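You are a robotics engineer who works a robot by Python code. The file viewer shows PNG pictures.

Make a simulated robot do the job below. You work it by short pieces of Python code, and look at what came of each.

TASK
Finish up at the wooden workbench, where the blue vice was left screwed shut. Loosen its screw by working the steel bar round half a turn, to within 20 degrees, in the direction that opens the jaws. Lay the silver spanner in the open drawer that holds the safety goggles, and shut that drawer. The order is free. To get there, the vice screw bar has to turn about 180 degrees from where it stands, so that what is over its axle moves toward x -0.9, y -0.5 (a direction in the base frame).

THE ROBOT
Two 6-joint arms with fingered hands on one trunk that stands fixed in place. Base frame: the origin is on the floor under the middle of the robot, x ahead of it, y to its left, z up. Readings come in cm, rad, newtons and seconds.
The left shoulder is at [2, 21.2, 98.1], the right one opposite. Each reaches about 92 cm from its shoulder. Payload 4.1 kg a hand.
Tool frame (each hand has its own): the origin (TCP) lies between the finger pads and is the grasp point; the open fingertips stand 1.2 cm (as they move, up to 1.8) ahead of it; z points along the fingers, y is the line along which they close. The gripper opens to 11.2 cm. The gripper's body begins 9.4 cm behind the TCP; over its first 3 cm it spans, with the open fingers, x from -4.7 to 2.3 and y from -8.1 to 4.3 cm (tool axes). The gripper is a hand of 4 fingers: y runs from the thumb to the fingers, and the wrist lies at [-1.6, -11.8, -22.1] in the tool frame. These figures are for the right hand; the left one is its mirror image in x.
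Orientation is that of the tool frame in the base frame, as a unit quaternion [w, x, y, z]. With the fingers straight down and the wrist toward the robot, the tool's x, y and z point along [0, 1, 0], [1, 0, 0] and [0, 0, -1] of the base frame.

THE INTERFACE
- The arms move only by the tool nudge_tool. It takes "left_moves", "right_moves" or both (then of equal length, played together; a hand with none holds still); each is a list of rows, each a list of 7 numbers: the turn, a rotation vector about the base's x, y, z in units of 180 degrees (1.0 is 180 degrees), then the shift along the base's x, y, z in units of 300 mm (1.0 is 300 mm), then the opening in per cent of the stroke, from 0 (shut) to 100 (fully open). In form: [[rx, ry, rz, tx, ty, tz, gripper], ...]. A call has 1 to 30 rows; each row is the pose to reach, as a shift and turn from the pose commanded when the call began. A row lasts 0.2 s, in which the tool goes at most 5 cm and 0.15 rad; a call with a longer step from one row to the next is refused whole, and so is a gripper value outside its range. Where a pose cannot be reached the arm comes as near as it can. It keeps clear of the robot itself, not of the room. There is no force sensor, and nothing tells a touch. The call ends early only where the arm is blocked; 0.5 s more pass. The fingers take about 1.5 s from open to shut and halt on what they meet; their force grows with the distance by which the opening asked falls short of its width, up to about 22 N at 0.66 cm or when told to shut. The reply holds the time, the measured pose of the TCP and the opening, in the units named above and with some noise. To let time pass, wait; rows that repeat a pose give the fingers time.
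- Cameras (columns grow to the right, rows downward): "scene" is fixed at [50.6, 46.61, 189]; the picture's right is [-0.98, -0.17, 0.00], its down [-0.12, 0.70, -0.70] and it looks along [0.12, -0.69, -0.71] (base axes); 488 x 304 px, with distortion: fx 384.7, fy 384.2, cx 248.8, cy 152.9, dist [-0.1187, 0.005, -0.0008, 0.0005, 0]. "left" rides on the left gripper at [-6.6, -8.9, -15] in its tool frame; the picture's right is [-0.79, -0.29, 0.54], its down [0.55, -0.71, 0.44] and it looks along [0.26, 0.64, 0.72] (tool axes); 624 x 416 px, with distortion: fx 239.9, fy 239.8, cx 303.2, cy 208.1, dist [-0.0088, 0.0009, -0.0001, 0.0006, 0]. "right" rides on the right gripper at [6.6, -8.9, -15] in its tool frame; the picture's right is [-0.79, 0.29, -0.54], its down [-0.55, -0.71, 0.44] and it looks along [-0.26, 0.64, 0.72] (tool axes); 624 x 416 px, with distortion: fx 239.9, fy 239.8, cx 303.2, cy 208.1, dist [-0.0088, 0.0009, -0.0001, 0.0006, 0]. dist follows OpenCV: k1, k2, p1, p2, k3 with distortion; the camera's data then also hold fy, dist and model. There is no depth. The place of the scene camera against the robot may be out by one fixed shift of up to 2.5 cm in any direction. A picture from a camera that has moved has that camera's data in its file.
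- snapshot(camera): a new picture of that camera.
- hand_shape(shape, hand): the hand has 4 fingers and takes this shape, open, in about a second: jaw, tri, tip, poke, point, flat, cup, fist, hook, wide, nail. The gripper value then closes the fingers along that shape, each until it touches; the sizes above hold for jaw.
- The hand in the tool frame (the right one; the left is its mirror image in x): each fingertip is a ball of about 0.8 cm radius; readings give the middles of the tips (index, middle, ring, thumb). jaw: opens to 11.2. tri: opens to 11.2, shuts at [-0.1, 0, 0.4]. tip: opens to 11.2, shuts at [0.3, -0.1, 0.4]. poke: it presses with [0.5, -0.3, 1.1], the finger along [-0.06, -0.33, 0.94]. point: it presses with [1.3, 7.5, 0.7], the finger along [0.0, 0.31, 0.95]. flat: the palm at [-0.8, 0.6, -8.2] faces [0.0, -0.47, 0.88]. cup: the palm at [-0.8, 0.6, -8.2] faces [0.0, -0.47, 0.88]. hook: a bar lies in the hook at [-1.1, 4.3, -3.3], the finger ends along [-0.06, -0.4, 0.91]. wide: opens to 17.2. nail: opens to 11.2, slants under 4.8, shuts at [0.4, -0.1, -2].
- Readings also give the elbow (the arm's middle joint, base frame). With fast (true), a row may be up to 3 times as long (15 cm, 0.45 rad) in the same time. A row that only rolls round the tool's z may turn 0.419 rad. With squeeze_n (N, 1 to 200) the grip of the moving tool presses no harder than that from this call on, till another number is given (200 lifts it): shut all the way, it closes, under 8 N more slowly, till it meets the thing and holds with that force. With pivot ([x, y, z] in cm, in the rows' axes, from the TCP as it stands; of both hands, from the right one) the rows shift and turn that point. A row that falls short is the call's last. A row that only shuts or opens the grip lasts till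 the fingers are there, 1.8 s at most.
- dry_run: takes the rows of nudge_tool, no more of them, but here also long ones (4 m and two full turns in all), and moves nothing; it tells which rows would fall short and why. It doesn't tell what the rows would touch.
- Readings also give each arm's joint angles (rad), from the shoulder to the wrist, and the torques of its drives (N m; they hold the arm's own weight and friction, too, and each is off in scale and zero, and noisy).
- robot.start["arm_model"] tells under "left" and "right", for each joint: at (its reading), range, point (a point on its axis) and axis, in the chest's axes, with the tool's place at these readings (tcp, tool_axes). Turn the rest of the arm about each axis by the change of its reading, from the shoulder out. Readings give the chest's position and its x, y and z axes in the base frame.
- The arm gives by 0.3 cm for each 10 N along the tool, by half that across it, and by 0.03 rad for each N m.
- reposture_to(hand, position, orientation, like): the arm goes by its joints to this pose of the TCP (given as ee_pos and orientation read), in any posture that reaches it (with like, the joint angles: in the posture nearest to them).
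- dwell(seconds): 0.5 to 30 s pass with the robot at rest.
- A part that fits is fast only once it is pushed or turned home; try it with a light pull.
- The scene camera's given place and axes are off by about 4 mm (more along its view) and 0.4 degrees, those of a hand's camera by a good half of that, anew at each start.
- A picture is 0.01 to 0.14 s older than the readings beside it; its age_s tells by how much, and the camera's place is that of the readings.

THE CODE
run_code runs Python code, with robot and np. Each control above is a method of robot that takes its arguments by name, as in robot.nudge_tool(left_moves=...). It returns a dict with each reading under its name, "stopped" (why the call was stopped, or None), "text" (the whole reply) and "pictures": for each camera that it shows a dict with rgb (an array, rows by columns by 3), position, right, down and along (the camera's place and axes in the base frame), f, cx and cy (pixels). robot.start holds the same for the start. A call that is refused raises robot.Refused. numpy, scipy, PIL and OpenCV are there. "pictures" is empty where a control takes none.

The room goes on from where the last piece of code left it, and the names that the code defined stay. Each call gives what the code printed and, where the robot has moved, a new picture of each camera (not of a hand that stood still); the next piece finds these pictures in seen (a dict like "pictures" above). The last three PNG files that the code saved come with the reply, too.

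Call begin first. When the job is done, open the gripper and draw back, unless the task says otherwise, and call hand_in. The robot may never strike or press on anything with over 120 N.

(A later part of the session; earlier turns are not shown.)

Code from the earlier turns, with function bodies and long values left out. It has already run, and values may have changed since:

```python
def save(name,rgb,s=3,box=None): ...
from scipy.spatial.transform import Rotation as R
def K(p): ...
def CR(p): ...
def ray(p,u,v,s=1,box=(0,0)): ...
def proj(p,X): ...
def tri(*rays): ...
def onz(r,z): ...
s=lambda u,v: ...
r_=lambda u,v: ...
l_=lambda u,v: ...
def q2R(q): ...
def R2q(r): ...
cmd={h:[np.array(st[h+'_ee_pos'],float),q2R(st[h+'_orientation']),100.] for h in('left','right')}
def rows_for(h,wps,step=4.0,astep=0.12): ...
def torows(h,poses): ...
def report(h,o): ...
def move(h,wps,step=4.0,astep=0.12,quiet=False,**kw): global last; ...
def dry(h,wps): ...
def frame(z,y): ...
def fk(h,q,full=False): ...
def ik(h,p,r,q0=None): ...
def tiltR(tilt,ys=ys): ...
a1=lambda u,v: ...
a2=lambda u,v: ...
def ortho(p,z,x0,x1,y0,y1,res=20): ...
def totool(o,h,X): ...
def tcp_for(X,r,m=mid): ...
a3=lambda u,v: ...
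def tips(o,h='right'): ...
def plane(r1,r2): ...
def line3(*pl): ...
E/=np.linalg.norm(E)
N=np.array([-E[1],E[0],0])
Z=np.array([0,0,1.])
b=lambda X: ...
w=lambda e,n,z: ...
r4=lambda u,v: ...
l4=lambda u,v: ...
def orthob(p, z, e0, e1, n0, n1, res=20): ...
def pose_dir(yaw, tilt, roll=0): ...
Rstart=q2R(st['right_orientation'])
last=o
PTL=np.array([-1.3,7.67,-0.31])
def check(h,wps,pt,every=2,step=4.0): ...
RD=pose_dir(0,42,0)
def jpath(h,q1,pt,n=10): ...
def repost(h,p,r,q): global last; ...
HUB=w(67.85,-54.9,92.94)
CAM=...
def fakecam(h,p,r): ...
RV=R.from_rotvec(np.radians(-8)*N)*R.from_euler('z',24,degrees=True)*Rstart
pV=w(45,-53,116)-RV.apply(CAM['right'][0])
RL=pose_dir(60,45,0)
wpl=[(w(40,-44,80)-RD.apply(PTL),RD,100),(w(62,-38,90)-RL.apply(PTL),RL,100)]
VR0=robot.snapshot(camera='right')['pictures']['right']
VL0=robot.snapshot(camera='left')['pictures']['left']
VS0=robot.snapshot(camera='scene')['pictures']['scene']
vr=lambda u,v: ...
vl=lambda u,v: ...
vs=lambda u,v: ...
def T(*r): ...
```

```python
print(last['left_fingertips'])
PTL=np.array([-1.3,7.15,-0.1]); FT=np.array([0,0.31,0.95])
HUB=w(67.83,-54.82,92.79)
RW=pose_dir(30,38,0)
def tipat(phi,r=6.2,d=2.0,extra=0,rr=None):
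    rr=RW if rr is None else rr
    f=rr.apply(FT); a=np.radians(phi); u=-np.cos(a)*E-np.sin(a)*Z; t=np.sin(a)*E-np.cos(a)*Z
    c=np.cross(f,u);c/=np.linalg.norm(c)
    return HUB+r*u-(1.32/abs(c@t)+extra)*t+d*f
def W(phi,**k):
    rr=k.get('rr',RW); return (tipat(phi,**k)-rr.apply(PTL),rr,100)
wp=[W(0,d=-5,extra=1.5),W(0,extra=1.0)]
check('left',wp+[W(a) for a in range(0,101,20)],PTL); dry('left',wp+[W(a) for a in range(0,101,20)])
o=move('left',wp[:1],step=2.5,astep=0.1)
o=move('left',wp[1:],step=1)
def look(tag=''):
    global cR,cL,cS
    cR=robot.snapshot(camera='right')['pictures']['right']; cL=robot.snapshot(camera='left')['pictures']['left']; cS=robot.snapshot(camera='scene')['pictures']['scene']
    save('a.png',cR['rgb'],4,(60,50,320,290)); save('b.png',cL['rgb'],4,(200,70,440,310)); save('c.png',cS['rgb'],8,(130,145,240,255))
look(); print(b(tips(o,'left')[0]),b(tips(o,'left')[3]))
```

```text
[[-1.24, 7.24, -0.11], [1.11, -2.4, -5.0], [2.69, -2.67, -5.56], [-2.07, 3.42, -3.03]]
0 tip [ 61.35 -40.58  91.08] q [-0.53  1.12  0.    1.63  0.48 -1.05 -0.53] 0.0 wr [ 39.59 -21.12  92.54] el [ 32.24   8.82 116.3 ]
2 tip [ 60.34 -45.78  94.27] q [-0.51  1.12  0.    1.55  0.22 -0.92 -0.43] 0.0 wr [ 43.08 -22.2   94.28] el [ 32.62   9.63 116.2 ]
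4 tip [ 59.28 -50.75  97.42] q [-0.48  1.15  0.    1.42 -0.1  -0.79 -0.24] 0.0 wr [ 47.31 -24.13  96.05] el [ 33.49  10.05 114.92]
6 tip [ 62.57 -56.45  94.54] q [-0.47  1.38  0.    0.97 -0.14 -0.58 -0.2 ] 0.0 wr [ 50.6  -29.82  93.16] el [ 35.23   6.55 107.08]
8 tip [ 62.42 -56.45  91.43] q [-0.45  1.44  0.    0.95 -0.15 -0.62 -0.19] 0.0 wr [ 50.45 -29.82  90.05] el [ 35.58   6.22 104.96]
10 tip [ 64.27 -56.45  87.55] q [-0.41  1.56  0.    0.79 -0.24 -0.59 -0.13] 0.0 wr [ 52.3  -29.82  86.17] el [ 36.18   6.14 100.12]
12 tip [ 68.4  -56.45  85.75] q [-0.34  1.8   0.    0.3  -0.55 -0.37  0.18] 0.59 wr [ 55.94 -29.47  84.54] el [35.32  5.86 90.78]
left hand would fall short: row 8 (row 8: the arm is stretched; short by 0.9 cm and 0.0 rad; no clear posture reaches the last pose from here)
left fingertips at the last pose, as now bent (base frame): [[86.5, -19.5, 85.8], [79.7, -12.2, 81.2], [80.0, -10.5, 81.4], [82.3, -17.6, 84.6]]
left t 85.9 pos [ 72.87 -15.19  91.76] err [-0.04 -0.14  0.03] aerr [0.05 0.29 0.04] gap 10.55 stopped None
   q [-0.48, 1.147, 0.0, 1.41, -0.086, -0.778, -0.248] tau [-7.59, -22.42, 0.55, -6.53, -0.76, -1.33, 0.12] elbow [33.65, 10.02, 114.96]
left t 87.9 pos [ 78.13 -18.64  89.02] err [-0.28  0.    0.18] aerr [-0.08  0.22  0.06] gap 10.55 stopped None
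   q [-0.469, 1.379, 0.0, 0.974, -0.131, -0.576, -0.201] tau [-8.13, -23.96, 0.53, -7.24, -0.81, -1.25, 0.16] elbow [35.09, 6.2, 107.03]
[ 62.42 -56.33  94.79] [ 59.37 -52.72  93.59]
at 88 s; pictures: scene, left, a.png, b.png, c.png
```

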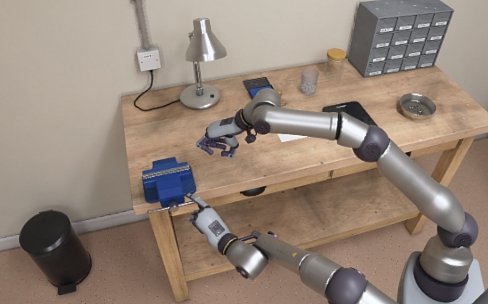

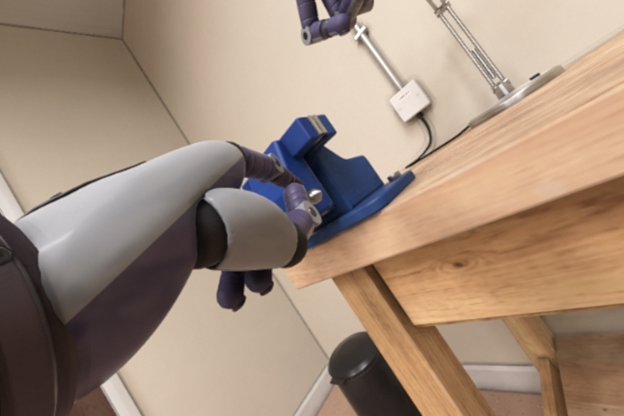

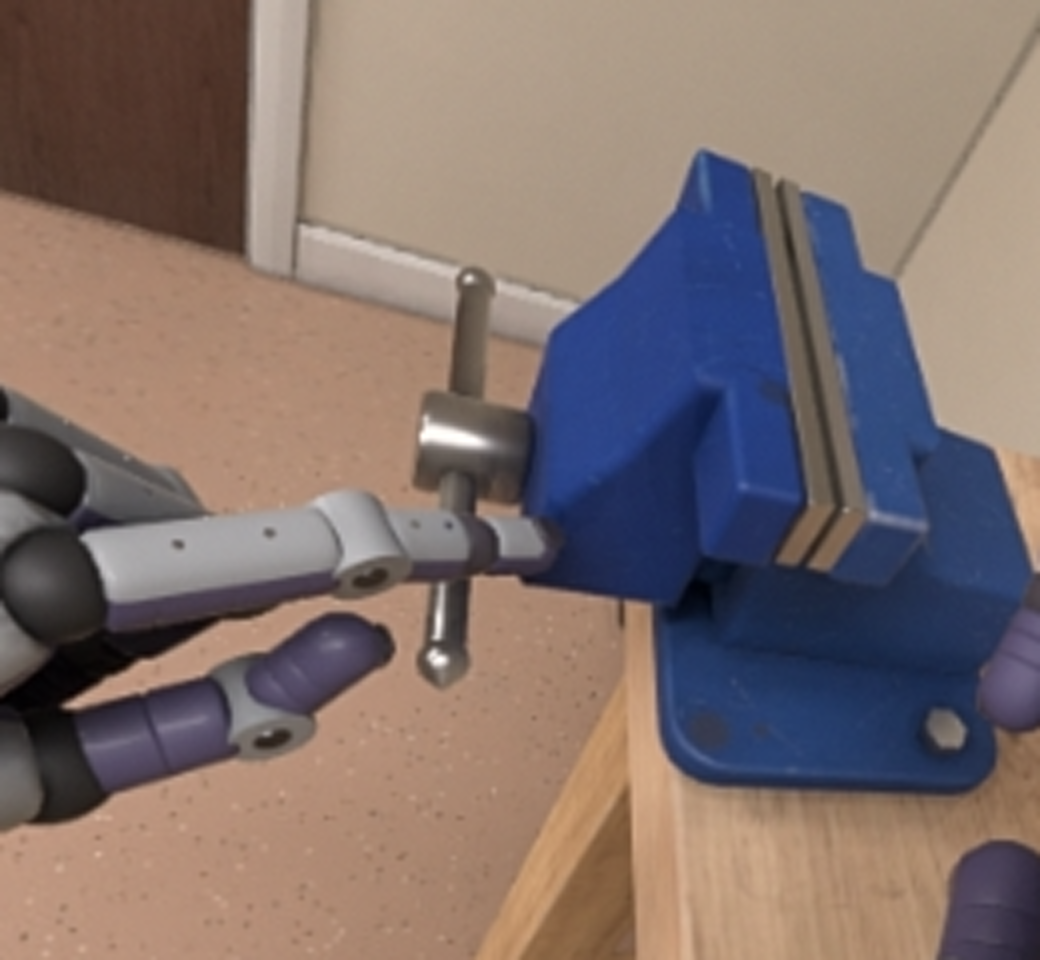

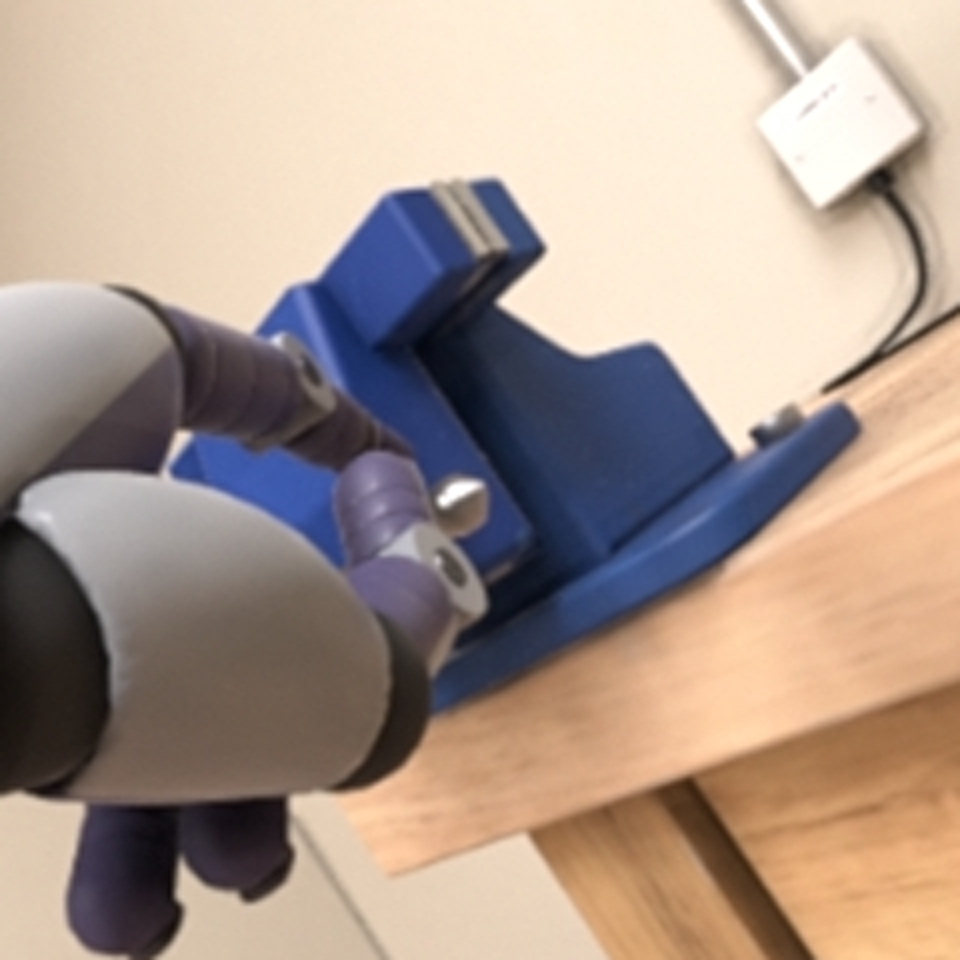

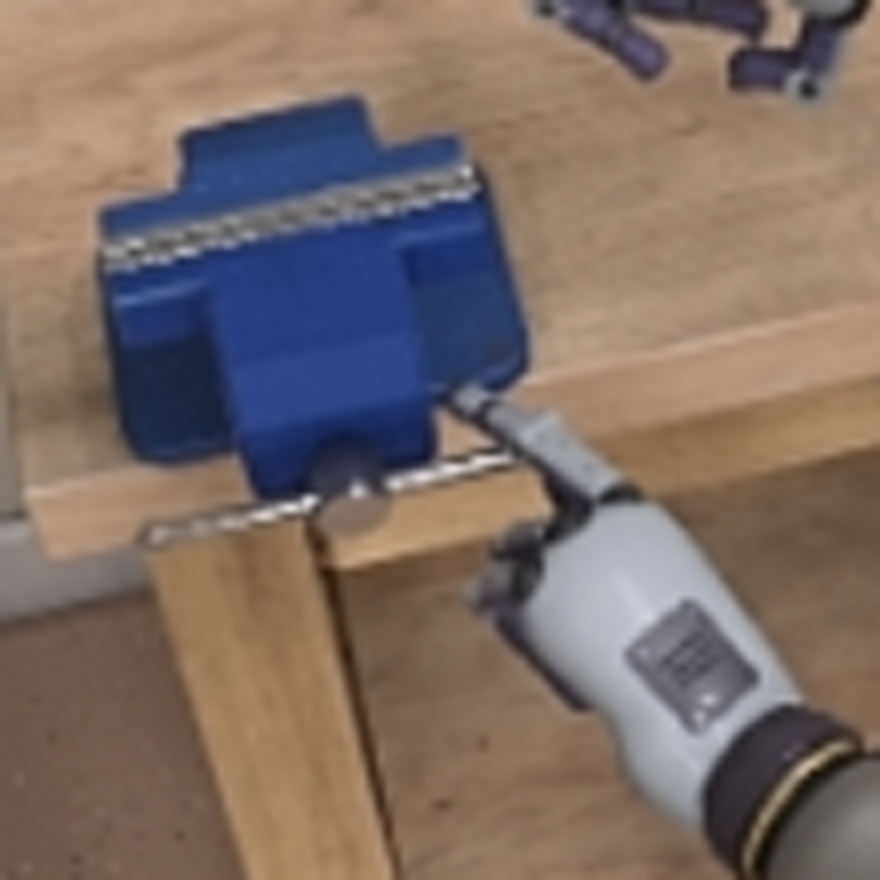

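```python
def barang(p,u,v,sc,box):
    o_,d_=ray(p,u,v,sc,box); X=o_+d_*((HUB-o_)@N)/(d_@N); q=b(X-HUB); return np.degrees(np.arctan2(-q[2],-q[0])),np.hypot(q[0],q[2])
def line(o,phi):
    print(phi,'tip',b(tips(o,'left')[0]),'want',b(cmd['left'][0]+cmd['left'][1].apply(PTL)),'ft',o['left_fingertips'][0],'tau',o['left_joint torques'],o['stopped'])
for phi in(0,5,10,15,20):
    o=move('left',[W(phi)],step=0.5,quiet=True); line(o,phi)
    if o['stopped']:break
look()
```

```text
0 tip [ 62.61 -56.5   93.66] want [ 62.57 -56.45  93.54] ft [-1.24, 7.24, -0.11] tau [-8.08, -24.65, 0.49, -7.07, -0.82, -1.35, 0.14] None
5 tip [ 62.52 -56.39  93.35] want [ 62.47 -56.45  93.02] ft [-1.27, 7.36, -0.19] tau [-8.05, -23.41, 0.58, -5.95, -0.73, -0.95, 0.09] None
10 tip [ 62.56 -56.66  92.45] want [ 62.41 -56.45  92.49] ft [-1.3, 7.27, 0.07] tau [-7.5, -23.25, 0.54, -6.22, -0.73, -0.99, 0.08] None
15 tip [ 62.5  -56.48  91.86] want [ 62.39 -56.45  91.96] ft [-1.31, 7.09, -0.09] tau [-7.53, -22.94, 0.49, -6.61, -0.68, -0.87, 0.11] None
20 tip [ 62.41 -56.6   91.4 ] want [ 62.42 -56.45  91.43] ft [-1.31, 7.09, -0.09] tau [-7.27, -23.43, 0.61, -6.25, -0.53, -0.8, 0.03] None
at 92 s; pictures: scene, left, a.png, b.png, c.png
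```

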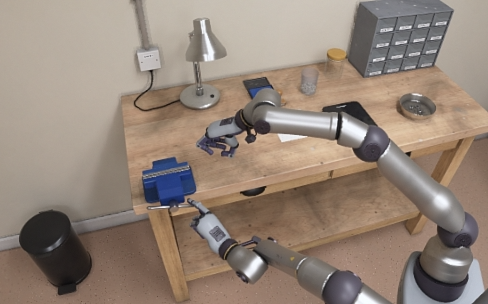

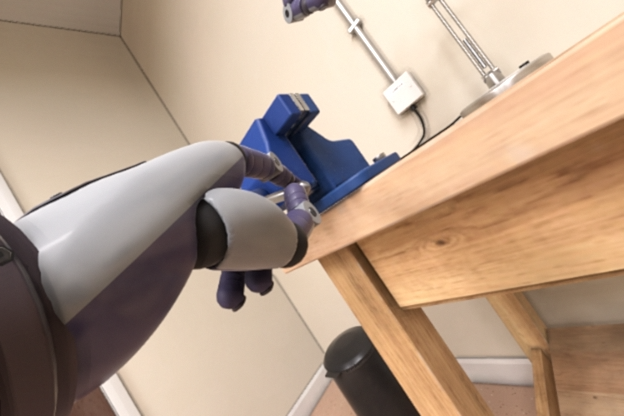

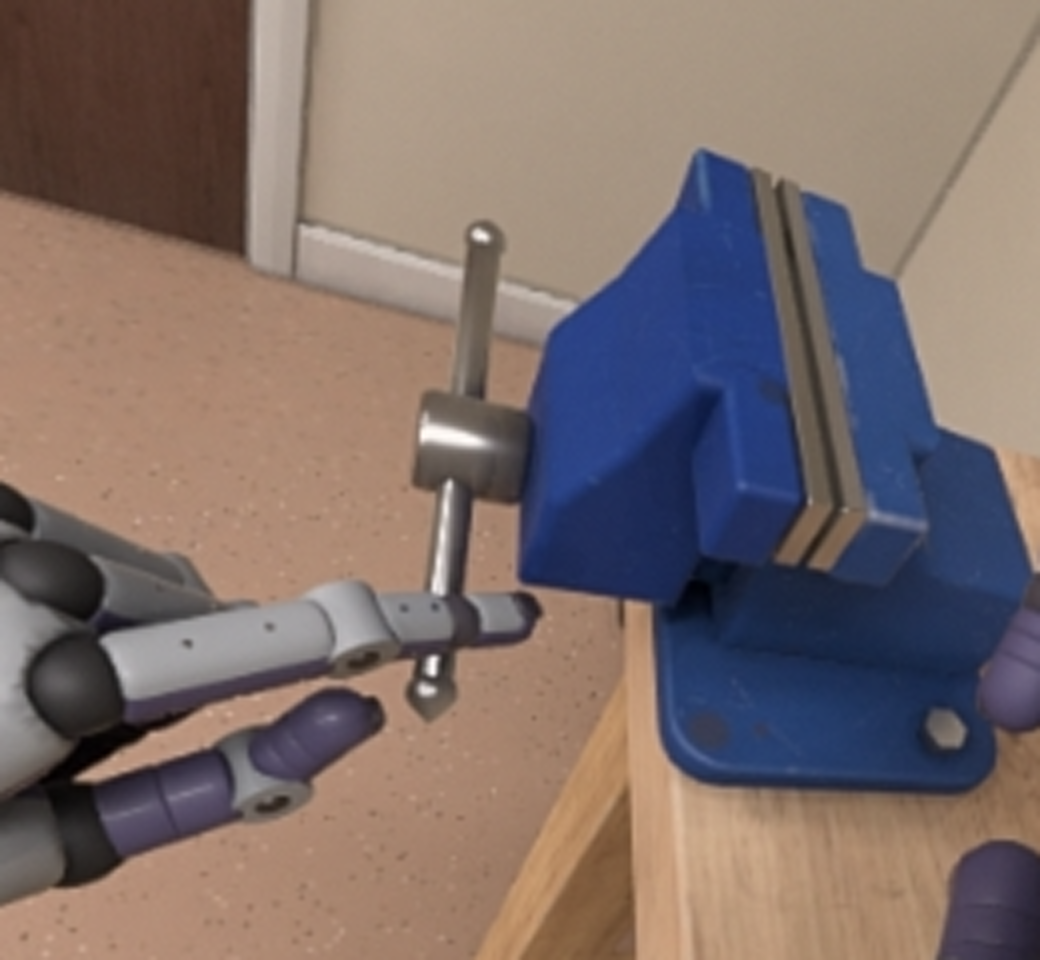

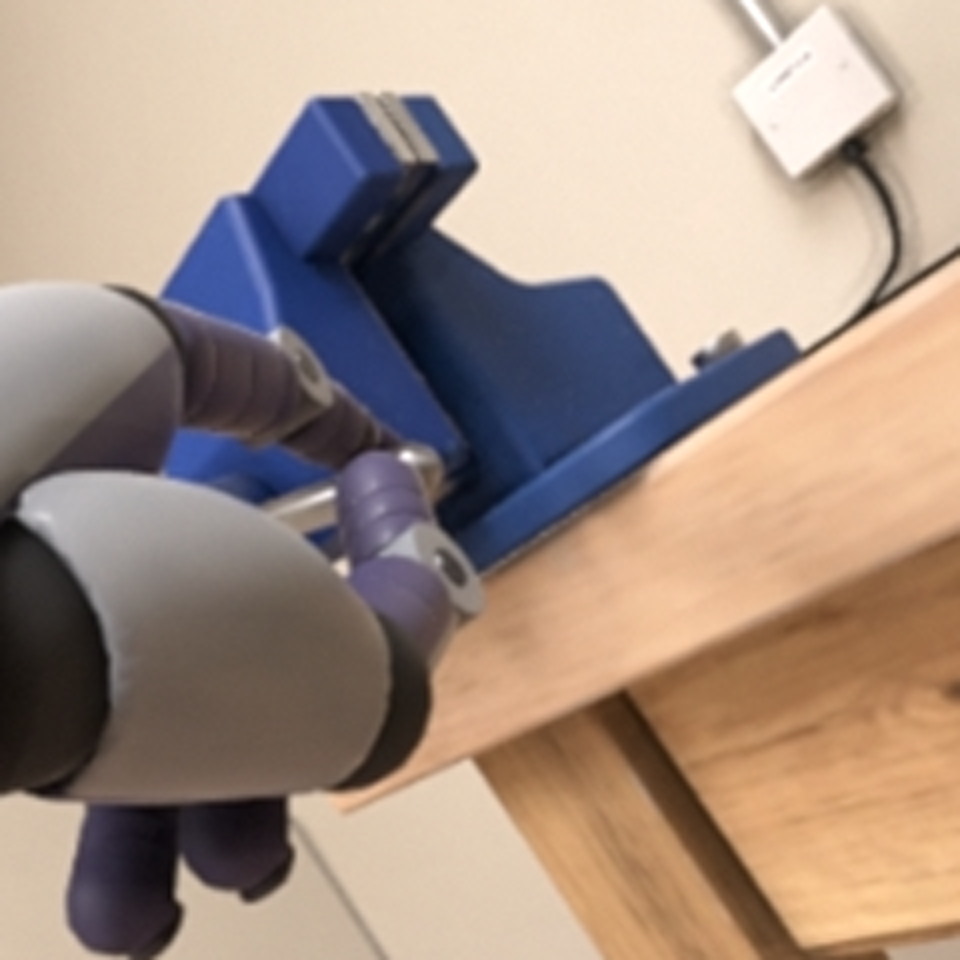

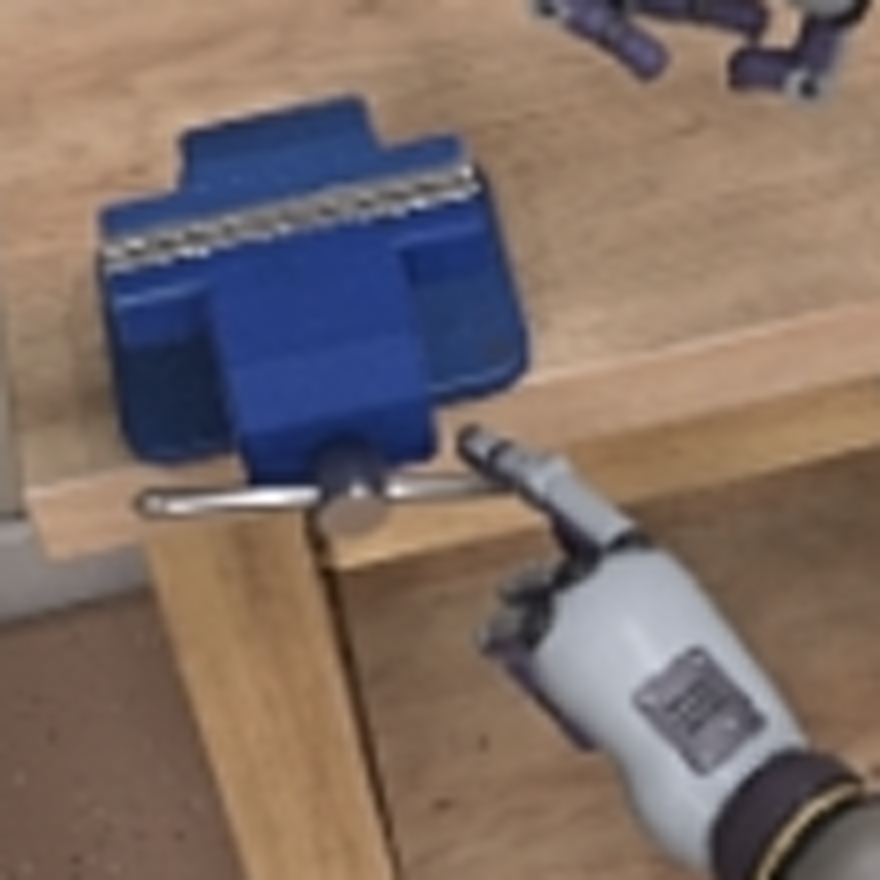

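```python
print('angle',barang(cR,484,241,4,(60,50)))
dry('left',[W(a) for a in range(30,91,10)])
for a0 in(20,45,70):
    a1_=min(a0+25,90)
    o=move('left',[W(a) for a in range(a0+5,a1_+1,5)],step=0.6,quiet=True); line(o,a1_)
    if o['stopped']:break
look()
```

```text
angle (np.float64(177.11094562925504), np.float64(11.095630019948276))
every row is in reach
left fingertips at the last pose, as now bent (base frame): [[85.5, -20.1, 86.0], [78.7, -12.7, 81.4], [79.0, -11.0, 81.5], [81.3, -18.1, 84.7]]
45 tip [ 63.1  -56.71  88.7 ] want [ 63.24 -56.45  88.87] ft [-1.34, 7.05, 0.02] tau [-7.69, -25.0, 0.52, -6.89, -0.52, -1.15, 0.08] None
70 tip [ 65.08 -56.45  86.85] want [ 65.14 -56.45  86.83] ft [-1.33, 7.2, -0.12] tau [-6.78, -25.14, 0.42, -6.63, -0.35, -1.2, 0.09] None
90 tip [ 67.33 -56.49  85.8 ] want [ 67.25 -56.45  85.91] ft [-1.25, 7.08, 0.09] tau [-6.9, -25.41, 0.51, -8.2, -0.29, -1.42, 0.14] None
at 96 s; pictures: scene, left, a.png, b.png, c.png
```

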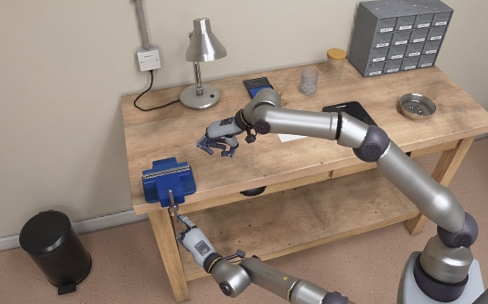

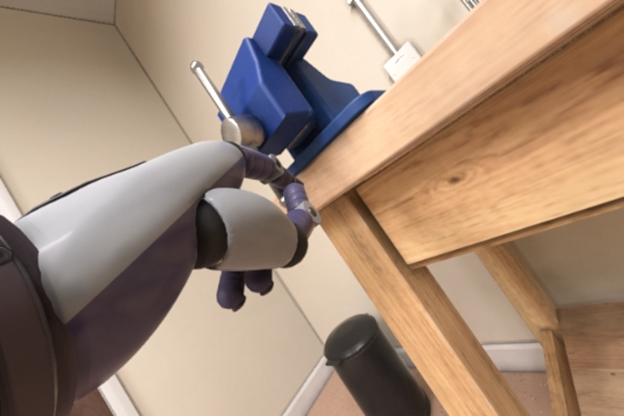

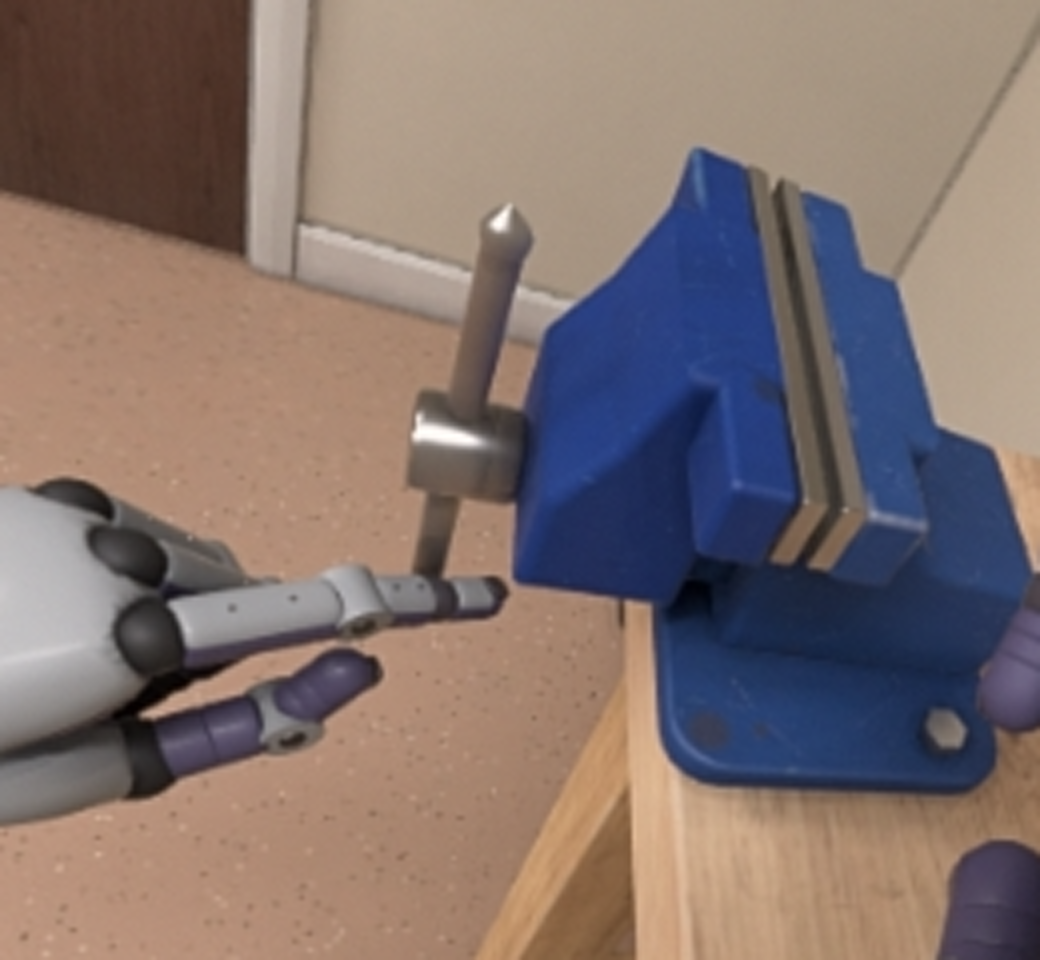

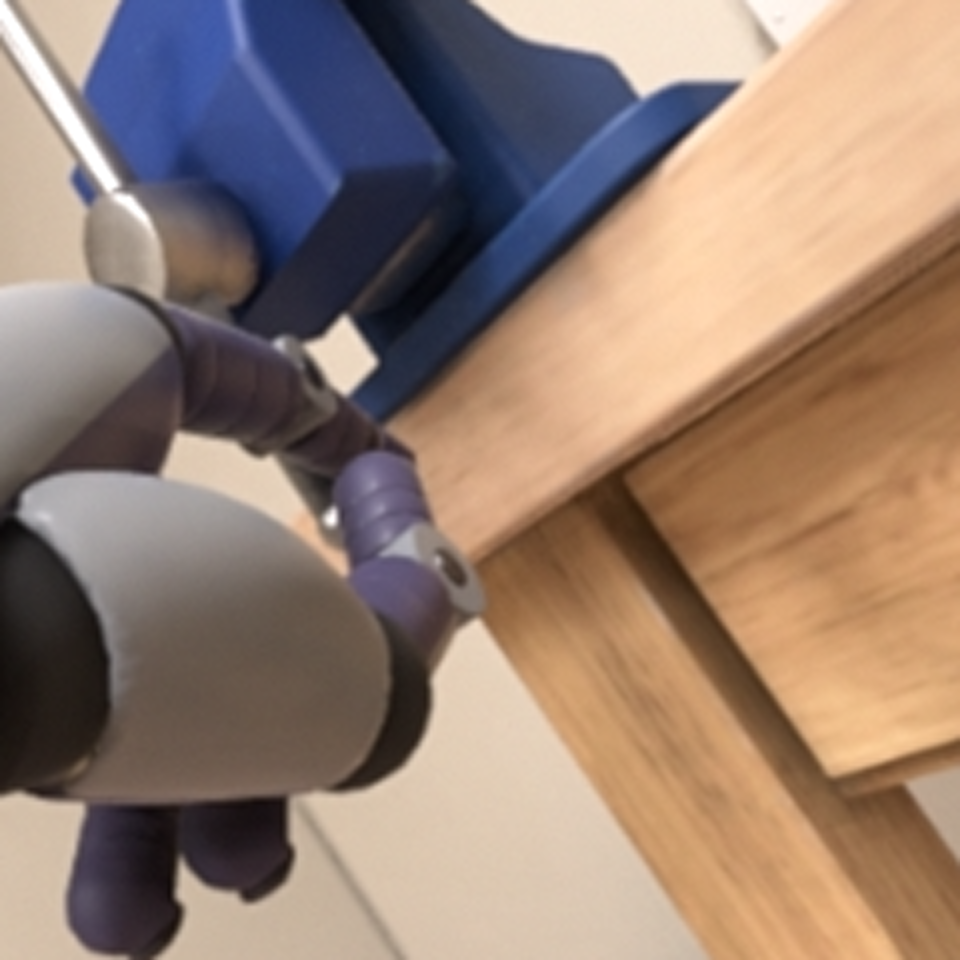

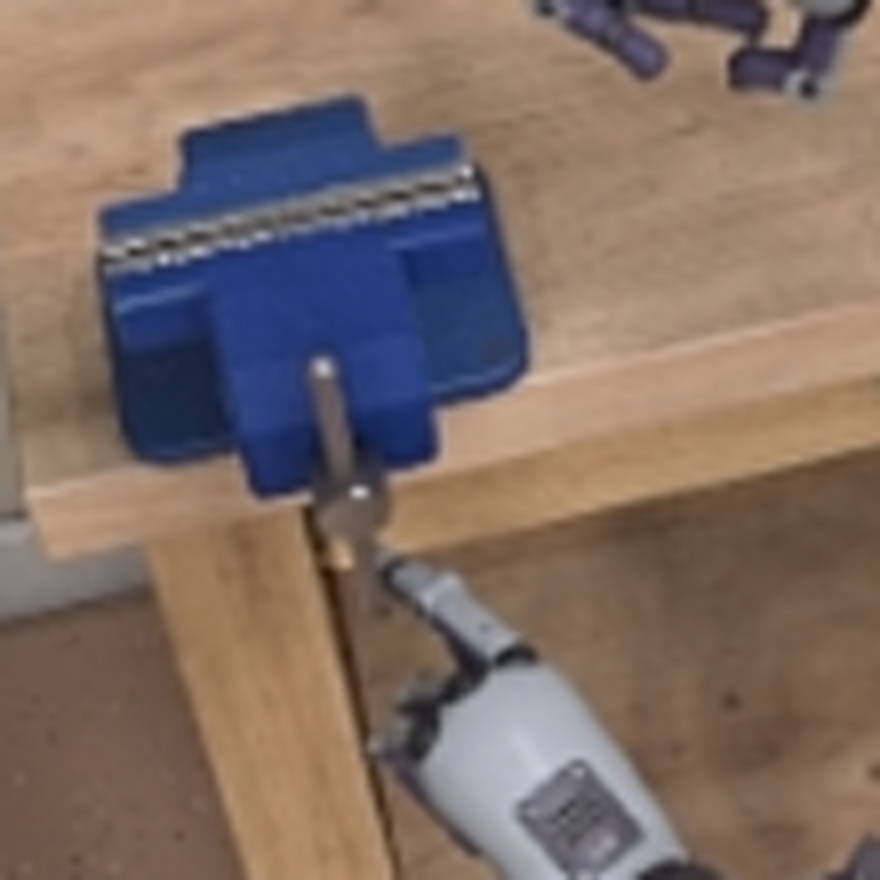

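```python
X,e_=tri(ray(cR,506,236,4,(60,50)),ray(cL,196.5,66.5)); q=b(X-HUB); print(b(X),e_,'phi top',np.degrees(np.arctan2(-q[2],-q[0])),np.hypot(q[0],q[2]))
o=move('left',[W(90,extra=0.7),W(90,extra=0.7,d=-4.5)],step=1)
HUB=w(67.83,-54.65,92.79)
dfun=lambda a: np.interp(a,[-95,-40,0],[1.0,1.5,2.0])
wpB=[W(-94,d=-4.5,extra=0.7),W(-94,d=1.0,extra=0.7)]
check('left',wpB+[W(a,d=dfun(a)) for a in range(-90,1,15)],PTL,every=1); dry('left',wpB+[W(a,d=dfun(a)) for a in range(-90,1,15)])
```

```text
[ 67.65 -54.75 100.44] [0.09 0.09] phi top -88.6798995774547 7.647845801150836
left t 98.4 pos [ 76.82 -13.3   82.34] err [-0.03  0.21 -0.09] aerr [-0.1   0.03 -0.01] gap 0.0 stopped None
   q [-0.368, 1.379, 0.0, 1.196, -0.237, -0.808, -0.168] tau [-8.31, -23.47, 0.48, -6.07, -0.73, -1.32, 0.19] elbow [36.78, 9.73, 105.88]
0 tip [ 64.72 -51.12  91.18] q [-0.37  1.33  0.    1.18 -0.26 -0.75 -0.14] 0.0 wr [ 52.74 -24.49  89.8 ] el [ 36.55  10.43 107.56]
1 tip [ 65.94 -51.07  94.24] q [-0.37  1.29  0.    1.15 -0.28 -0.68 -0.12] 0.0 wr [ 53.97 -24.45  92.86] el [ 36.32  11.   108.94]
2 tip [ 67.16 -51.03  97.29] q [-0.37  1.26  0.    1.1  -0.3  -0.61 -0.08] 0.0 wr [ 55.19 -24.41  95.91] el [ 36.08  11.49 110.06]
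3 tip [ 68.39 -50.99 100.35] q [-0.37  1.24  0.    1.05 -0.34 -0.53 -0.03] 0.0 wr [ 56.41 -24.37  98.97] el [ 35.89  11.89 110.9 ]
4 tip [ 69.68 -53.23  99.41] q [-0.37  1.36  0.    0.82 -0.42 -0.43  0.05] 0.0 wr [ 57.71 -26.6   98.03] el [ 36.64  10.11 106.83]
5 tip [ 70.97 -55.46  98.48] q [-0.35  1.62  0.    0.32 -0.89 -0.25  0.53] 0.01 wr [ 58.99 -28.83  97.09] el [36.8   7.52 97.12]
6 tip [ 69.85 -55.5   98.63] q [-0.38  1.49  0.    0.57 -0.53 -0.32  0.17] 0.0 wr [ 57.88 -28.88  97.25] el [ 36.72   7.92 102.26]
7 tip [ 68.18 -55.61  98.75] q [-0.41  1.42  0.    0.72 -0.37 -0.38  0.02] 0.0 wr [ 56.21 -28.99  97.37] el [ 36.29   7.97 105.07]
8 tip [ 66.54 -55.72  98.4 ] q [-0.43  1.38  0.    0.82 -0.27 -0.44 -0.08] 0.0 wr [ 54.57 -29.1   97.02] el [ 35.86   7.85 106.73]
9 tip [ 65.07 -55.83  97.62] q [-0.45  1.36  0.    0.9  -0.21 -0.49 -0.13] 0.0 wr [ 53.1  -29.21  96.24] el [ 35.52   7.61 107.61]
10 tip [ 63.89 -55.97  96.48] q [-0.46  1.36  0.    0.95 -0.17 -0.53 -0.17] 0.0 wr [ 51.91 -29.35  95.1 ] el [ 35.34   7.28 107.79]
11 tip [ 63.05 -56.12  95.09] q [-0.46  1.37  0.    0.97 -0.15 -0.57 -0.19] 0.0 wr [ 51.07 -29.5   93.71] el [ 35.3    6.92 107.4 ]
12 tip [ 62.57 -56.28  93.54] q [-0.46  1.4   0.    0.98 -0.14 -0.6  -0.2 ] 0.0 wr [ 50.6  -29.65  92.16] el [ 35.38   6.58 106.55]
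every row is in reach
left fingertips at the last pose, as now bent (base frame): [[81.4, -22.1, 93.5], [74.4, -14.7, 89.0], [74.7, -13.0, 89.2], [77.0, -20.1, 92.4]]
at 98 s; pictures: scene, left
```

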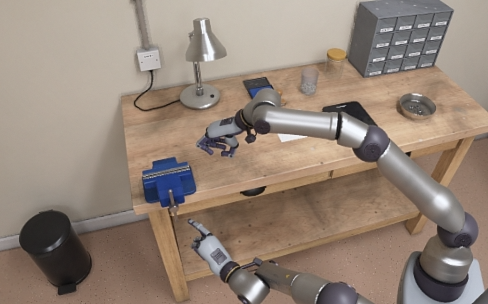

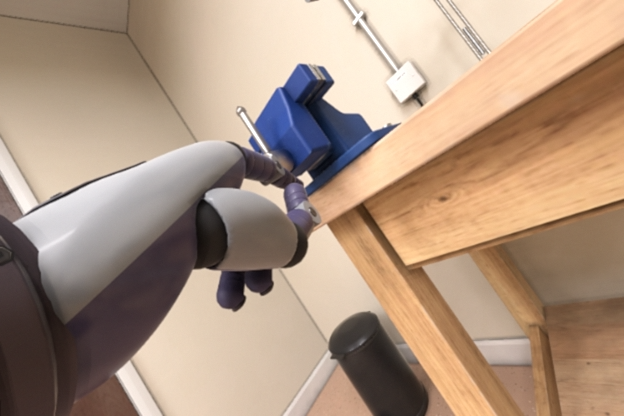

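```python
o=move('left',[W(-90,d=-4.5,extra=0.6)],step=2.5)
o=move('left',[W(-90,d=1.0,extra=0.6)],step=0.8); line(o,-90)
look(); 
for a0 in(-90,-70):
    a1_=a0+20 if a0==-90 else -45
    o=move('left',[W(a,d=dfun(a)) for a in range(a0,a1_+1,5)],step=0.6,quiet=True); line(o,a1_)
    if o['stopped']:break
look()
```

```text
left t 100.1 pos [ 80.7  -11.57  94.98] err [ 0.05 -0.18  0.15] aerr [-0.01  0.2  -0.08] gap 0.0 stopped None
   q [-0.38, 1.22, 0.0, 1.073, -0.319, -0.536, -0.052] tau [-8.27, -23.31, 0.46, -6.98, -0.6, -1.44, 0.08] elbow [35.62, 11.66, 111.76]
left t 101.9 pos [ 85.07 -14.18  92.93] err [ 0.1   0.04 -0.02] aerr [-0.04  0.24  0.01] gap 0.0 stopped None
   q [-0.368, 1.534, 0.0, 0.48, -0.642, -0.288, 0.291] tau [-8.67, -25.01, 0.45, -7.98, -0.49, -1.42, 0.09] elbow [36.81, 7.72, 100.41]
-90 tip [ 70.55 -55.52  98.61] want [ 70.42 -55.46  98.65] ft [-1.32, 7.16, -0.07] tau [-8.67, -25.01, 0.45, -7.98, -0.49, -1.42, 0.09] None
-70 tip [ 67.77 -55.53  98.69] want [ 67.62 -55.65  98.68] ft [-1.28, 7.13, -0.12] tau [-11.17, -24.76, 0.54, -8.03, -1.15, -1.61, 0.15] None
-45 tip [ 65.25 -56.1   98.17] want [ 65.07 -55.83  97.62] ft [-1.32, 7.69, -0.21] tau [-9.65, -23.58, 0.55, -7.19, -1.04, -1.11, 0.12] None
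at 105 s; pictures: scene, left, a.png, b.png, c.png
```

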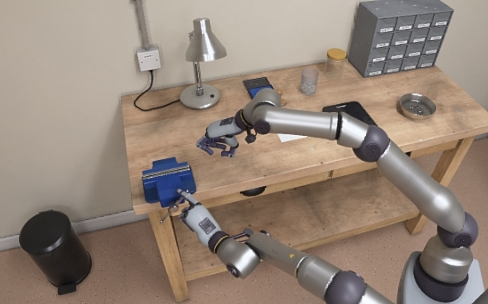

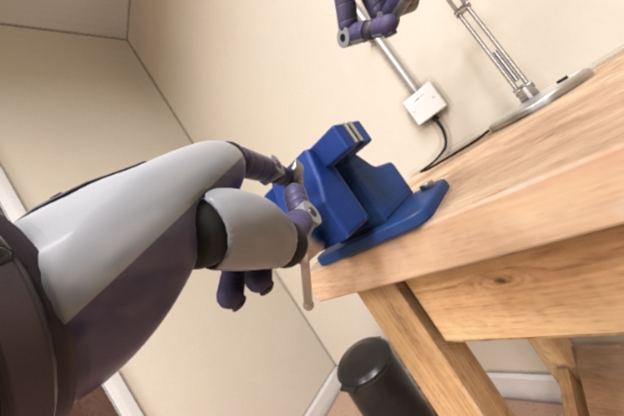

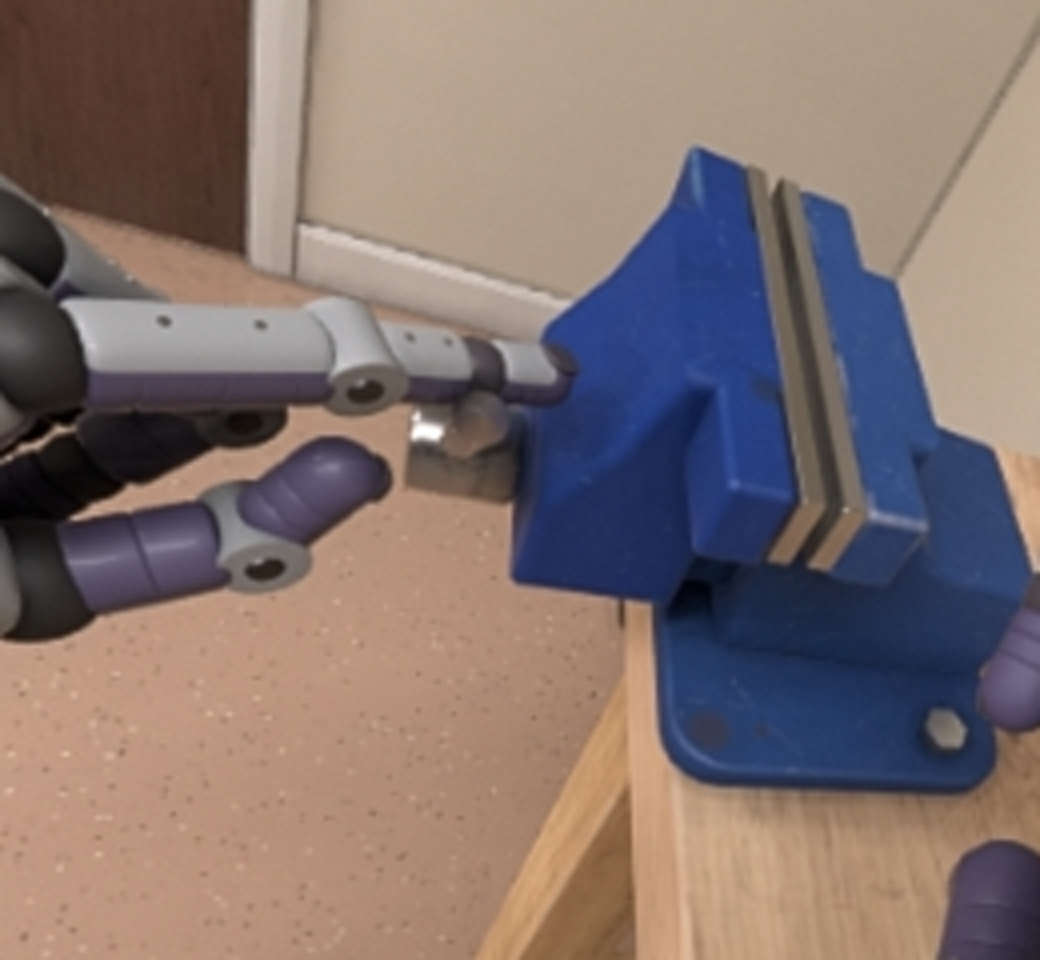

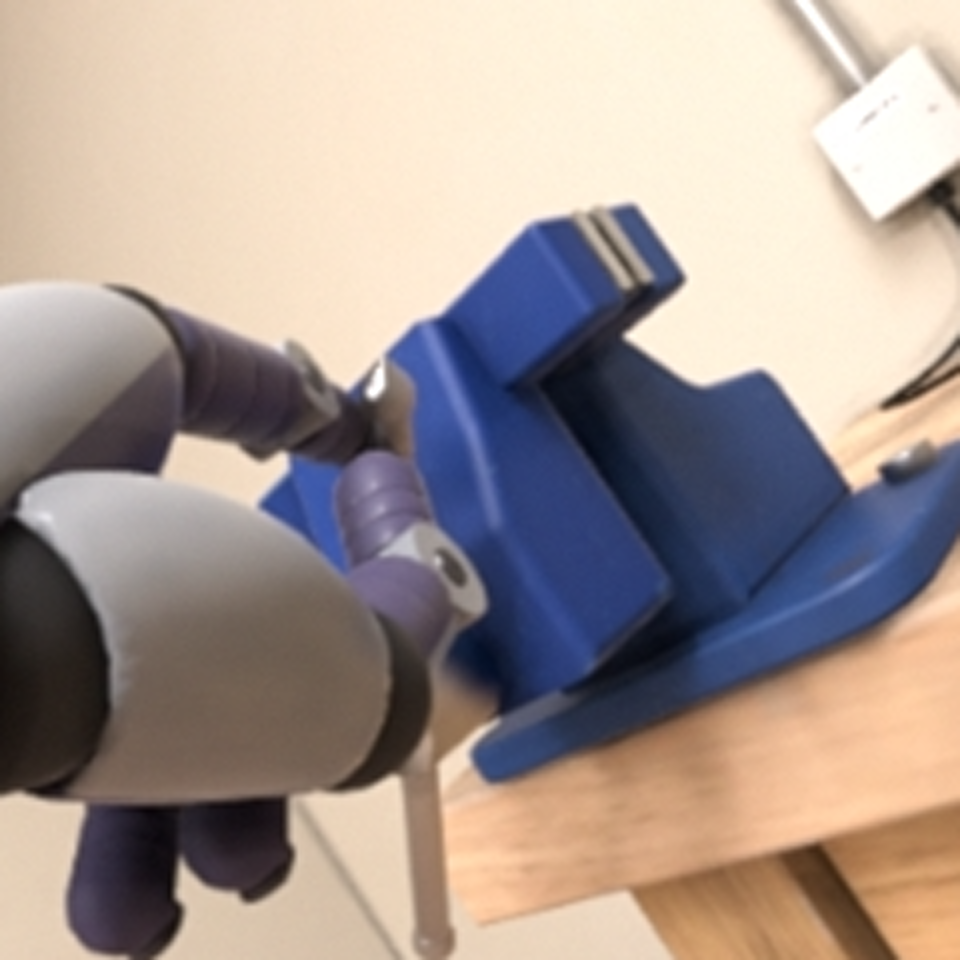

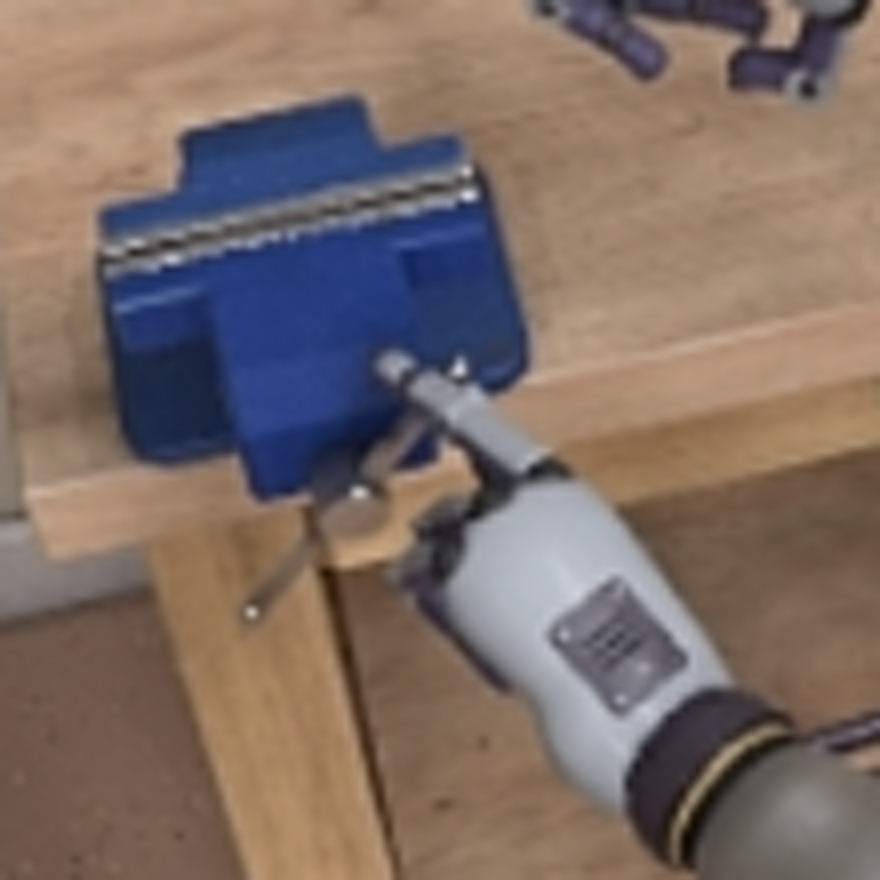

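```python
print(barang(cL,432,942,4,(200,70)))
for a0,a1_ in((-40,-20),(-15,0)):
    o=move('left',[W(a,d=dfun(a)) for a in range(a0,a1_+1,5)],step=0.6,quiet=True); line(o,a1_)
    if o['stopped']:break
o=move('left',[W(0,extra=1.3)],step=0.7)
o=move('left',[W(0,extra=1.5,d=-5)],step=1.2)
o=move('left',[wpl[-1]],step=3,astep=0.1)
VR1=robot.snapshot(camera='right')['pictures']['right']; VL1=robot.snapshot(camera='left')['pictures']['left']; VS1=robot.snapshot(camera='scene')['pictures']['scene']
save('a.png',VR1['rgb'],5,(130,50,360,260)); save('b.png',VL1['rgb'],6,(300,0,500,160)); save('c.png',VS1['rgb'],10,(130,145,220,225))
```

```text
(np.float64(127.28235524777192), np.float64(7.621193608021283))
-20 tip [ 63.24 -55.95  95.25] want [ 63.29 -56.07  95.58] ft [-1.31, 6.87, 0.0] tau [-8.56, -22.56, 0.49, -5.91, -0.69, -0.86, 0.01] None
0 tip [ 62.52 -56.47  93.59] want [ 62.57 -56.28  93.54] ft [-1.29, 7.24, -0.13] tau [-7.94, -22.83, 0.5, -6.5, -0.66, -0.89, 0.04] None
left t 108.8 pos [ 78.25 -18.53  89.13] err [-0.08 -0.04 -0.01] aerr [-0.01  0.2  -0.08] gap 10.56 stopped None
   q [-0.471, 1.372, 0.0, 0.983, -0.133, -0.581, -0.201] tau [-8.1, -24.64, 0.52, -7.31, -0.79, -1.37, 0.12] elbow [35.24, 6.56, 107.32]
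left t 110.4 pos [ 72.87 -14.97  91.83] err [ 0.04 -0.07  0.1 ] aerr [-0.07 -0.01  0.13] gap 10.56 stopped None
   q [-0.475, 1.143, 0.0, 1.424, -0.094, -0.794, -0.244] tau [-7.49, -21.75, 0.52, -6.83, -0.8, -1.28, 0.19] elbow [33.55, 9.87, 115.11]
left t 112.2 pos [67.25 -4.38 84.37] err [-0.1  -0.07  0.01] aerr [-0.31  0.01 -0.14] gap 10.56 stopped None
   q [-0.543, 1.134, 0.0, 1.644, 0.6, -1.115, -0.553] tau [-6.99, -20.32, 0.58, -5.34, -0.75, -1.26, 0.08] elbow [32.14, 8.33, 116.13]
at 112 s; pictures: scene, left, a.png, b.png, c.png
```

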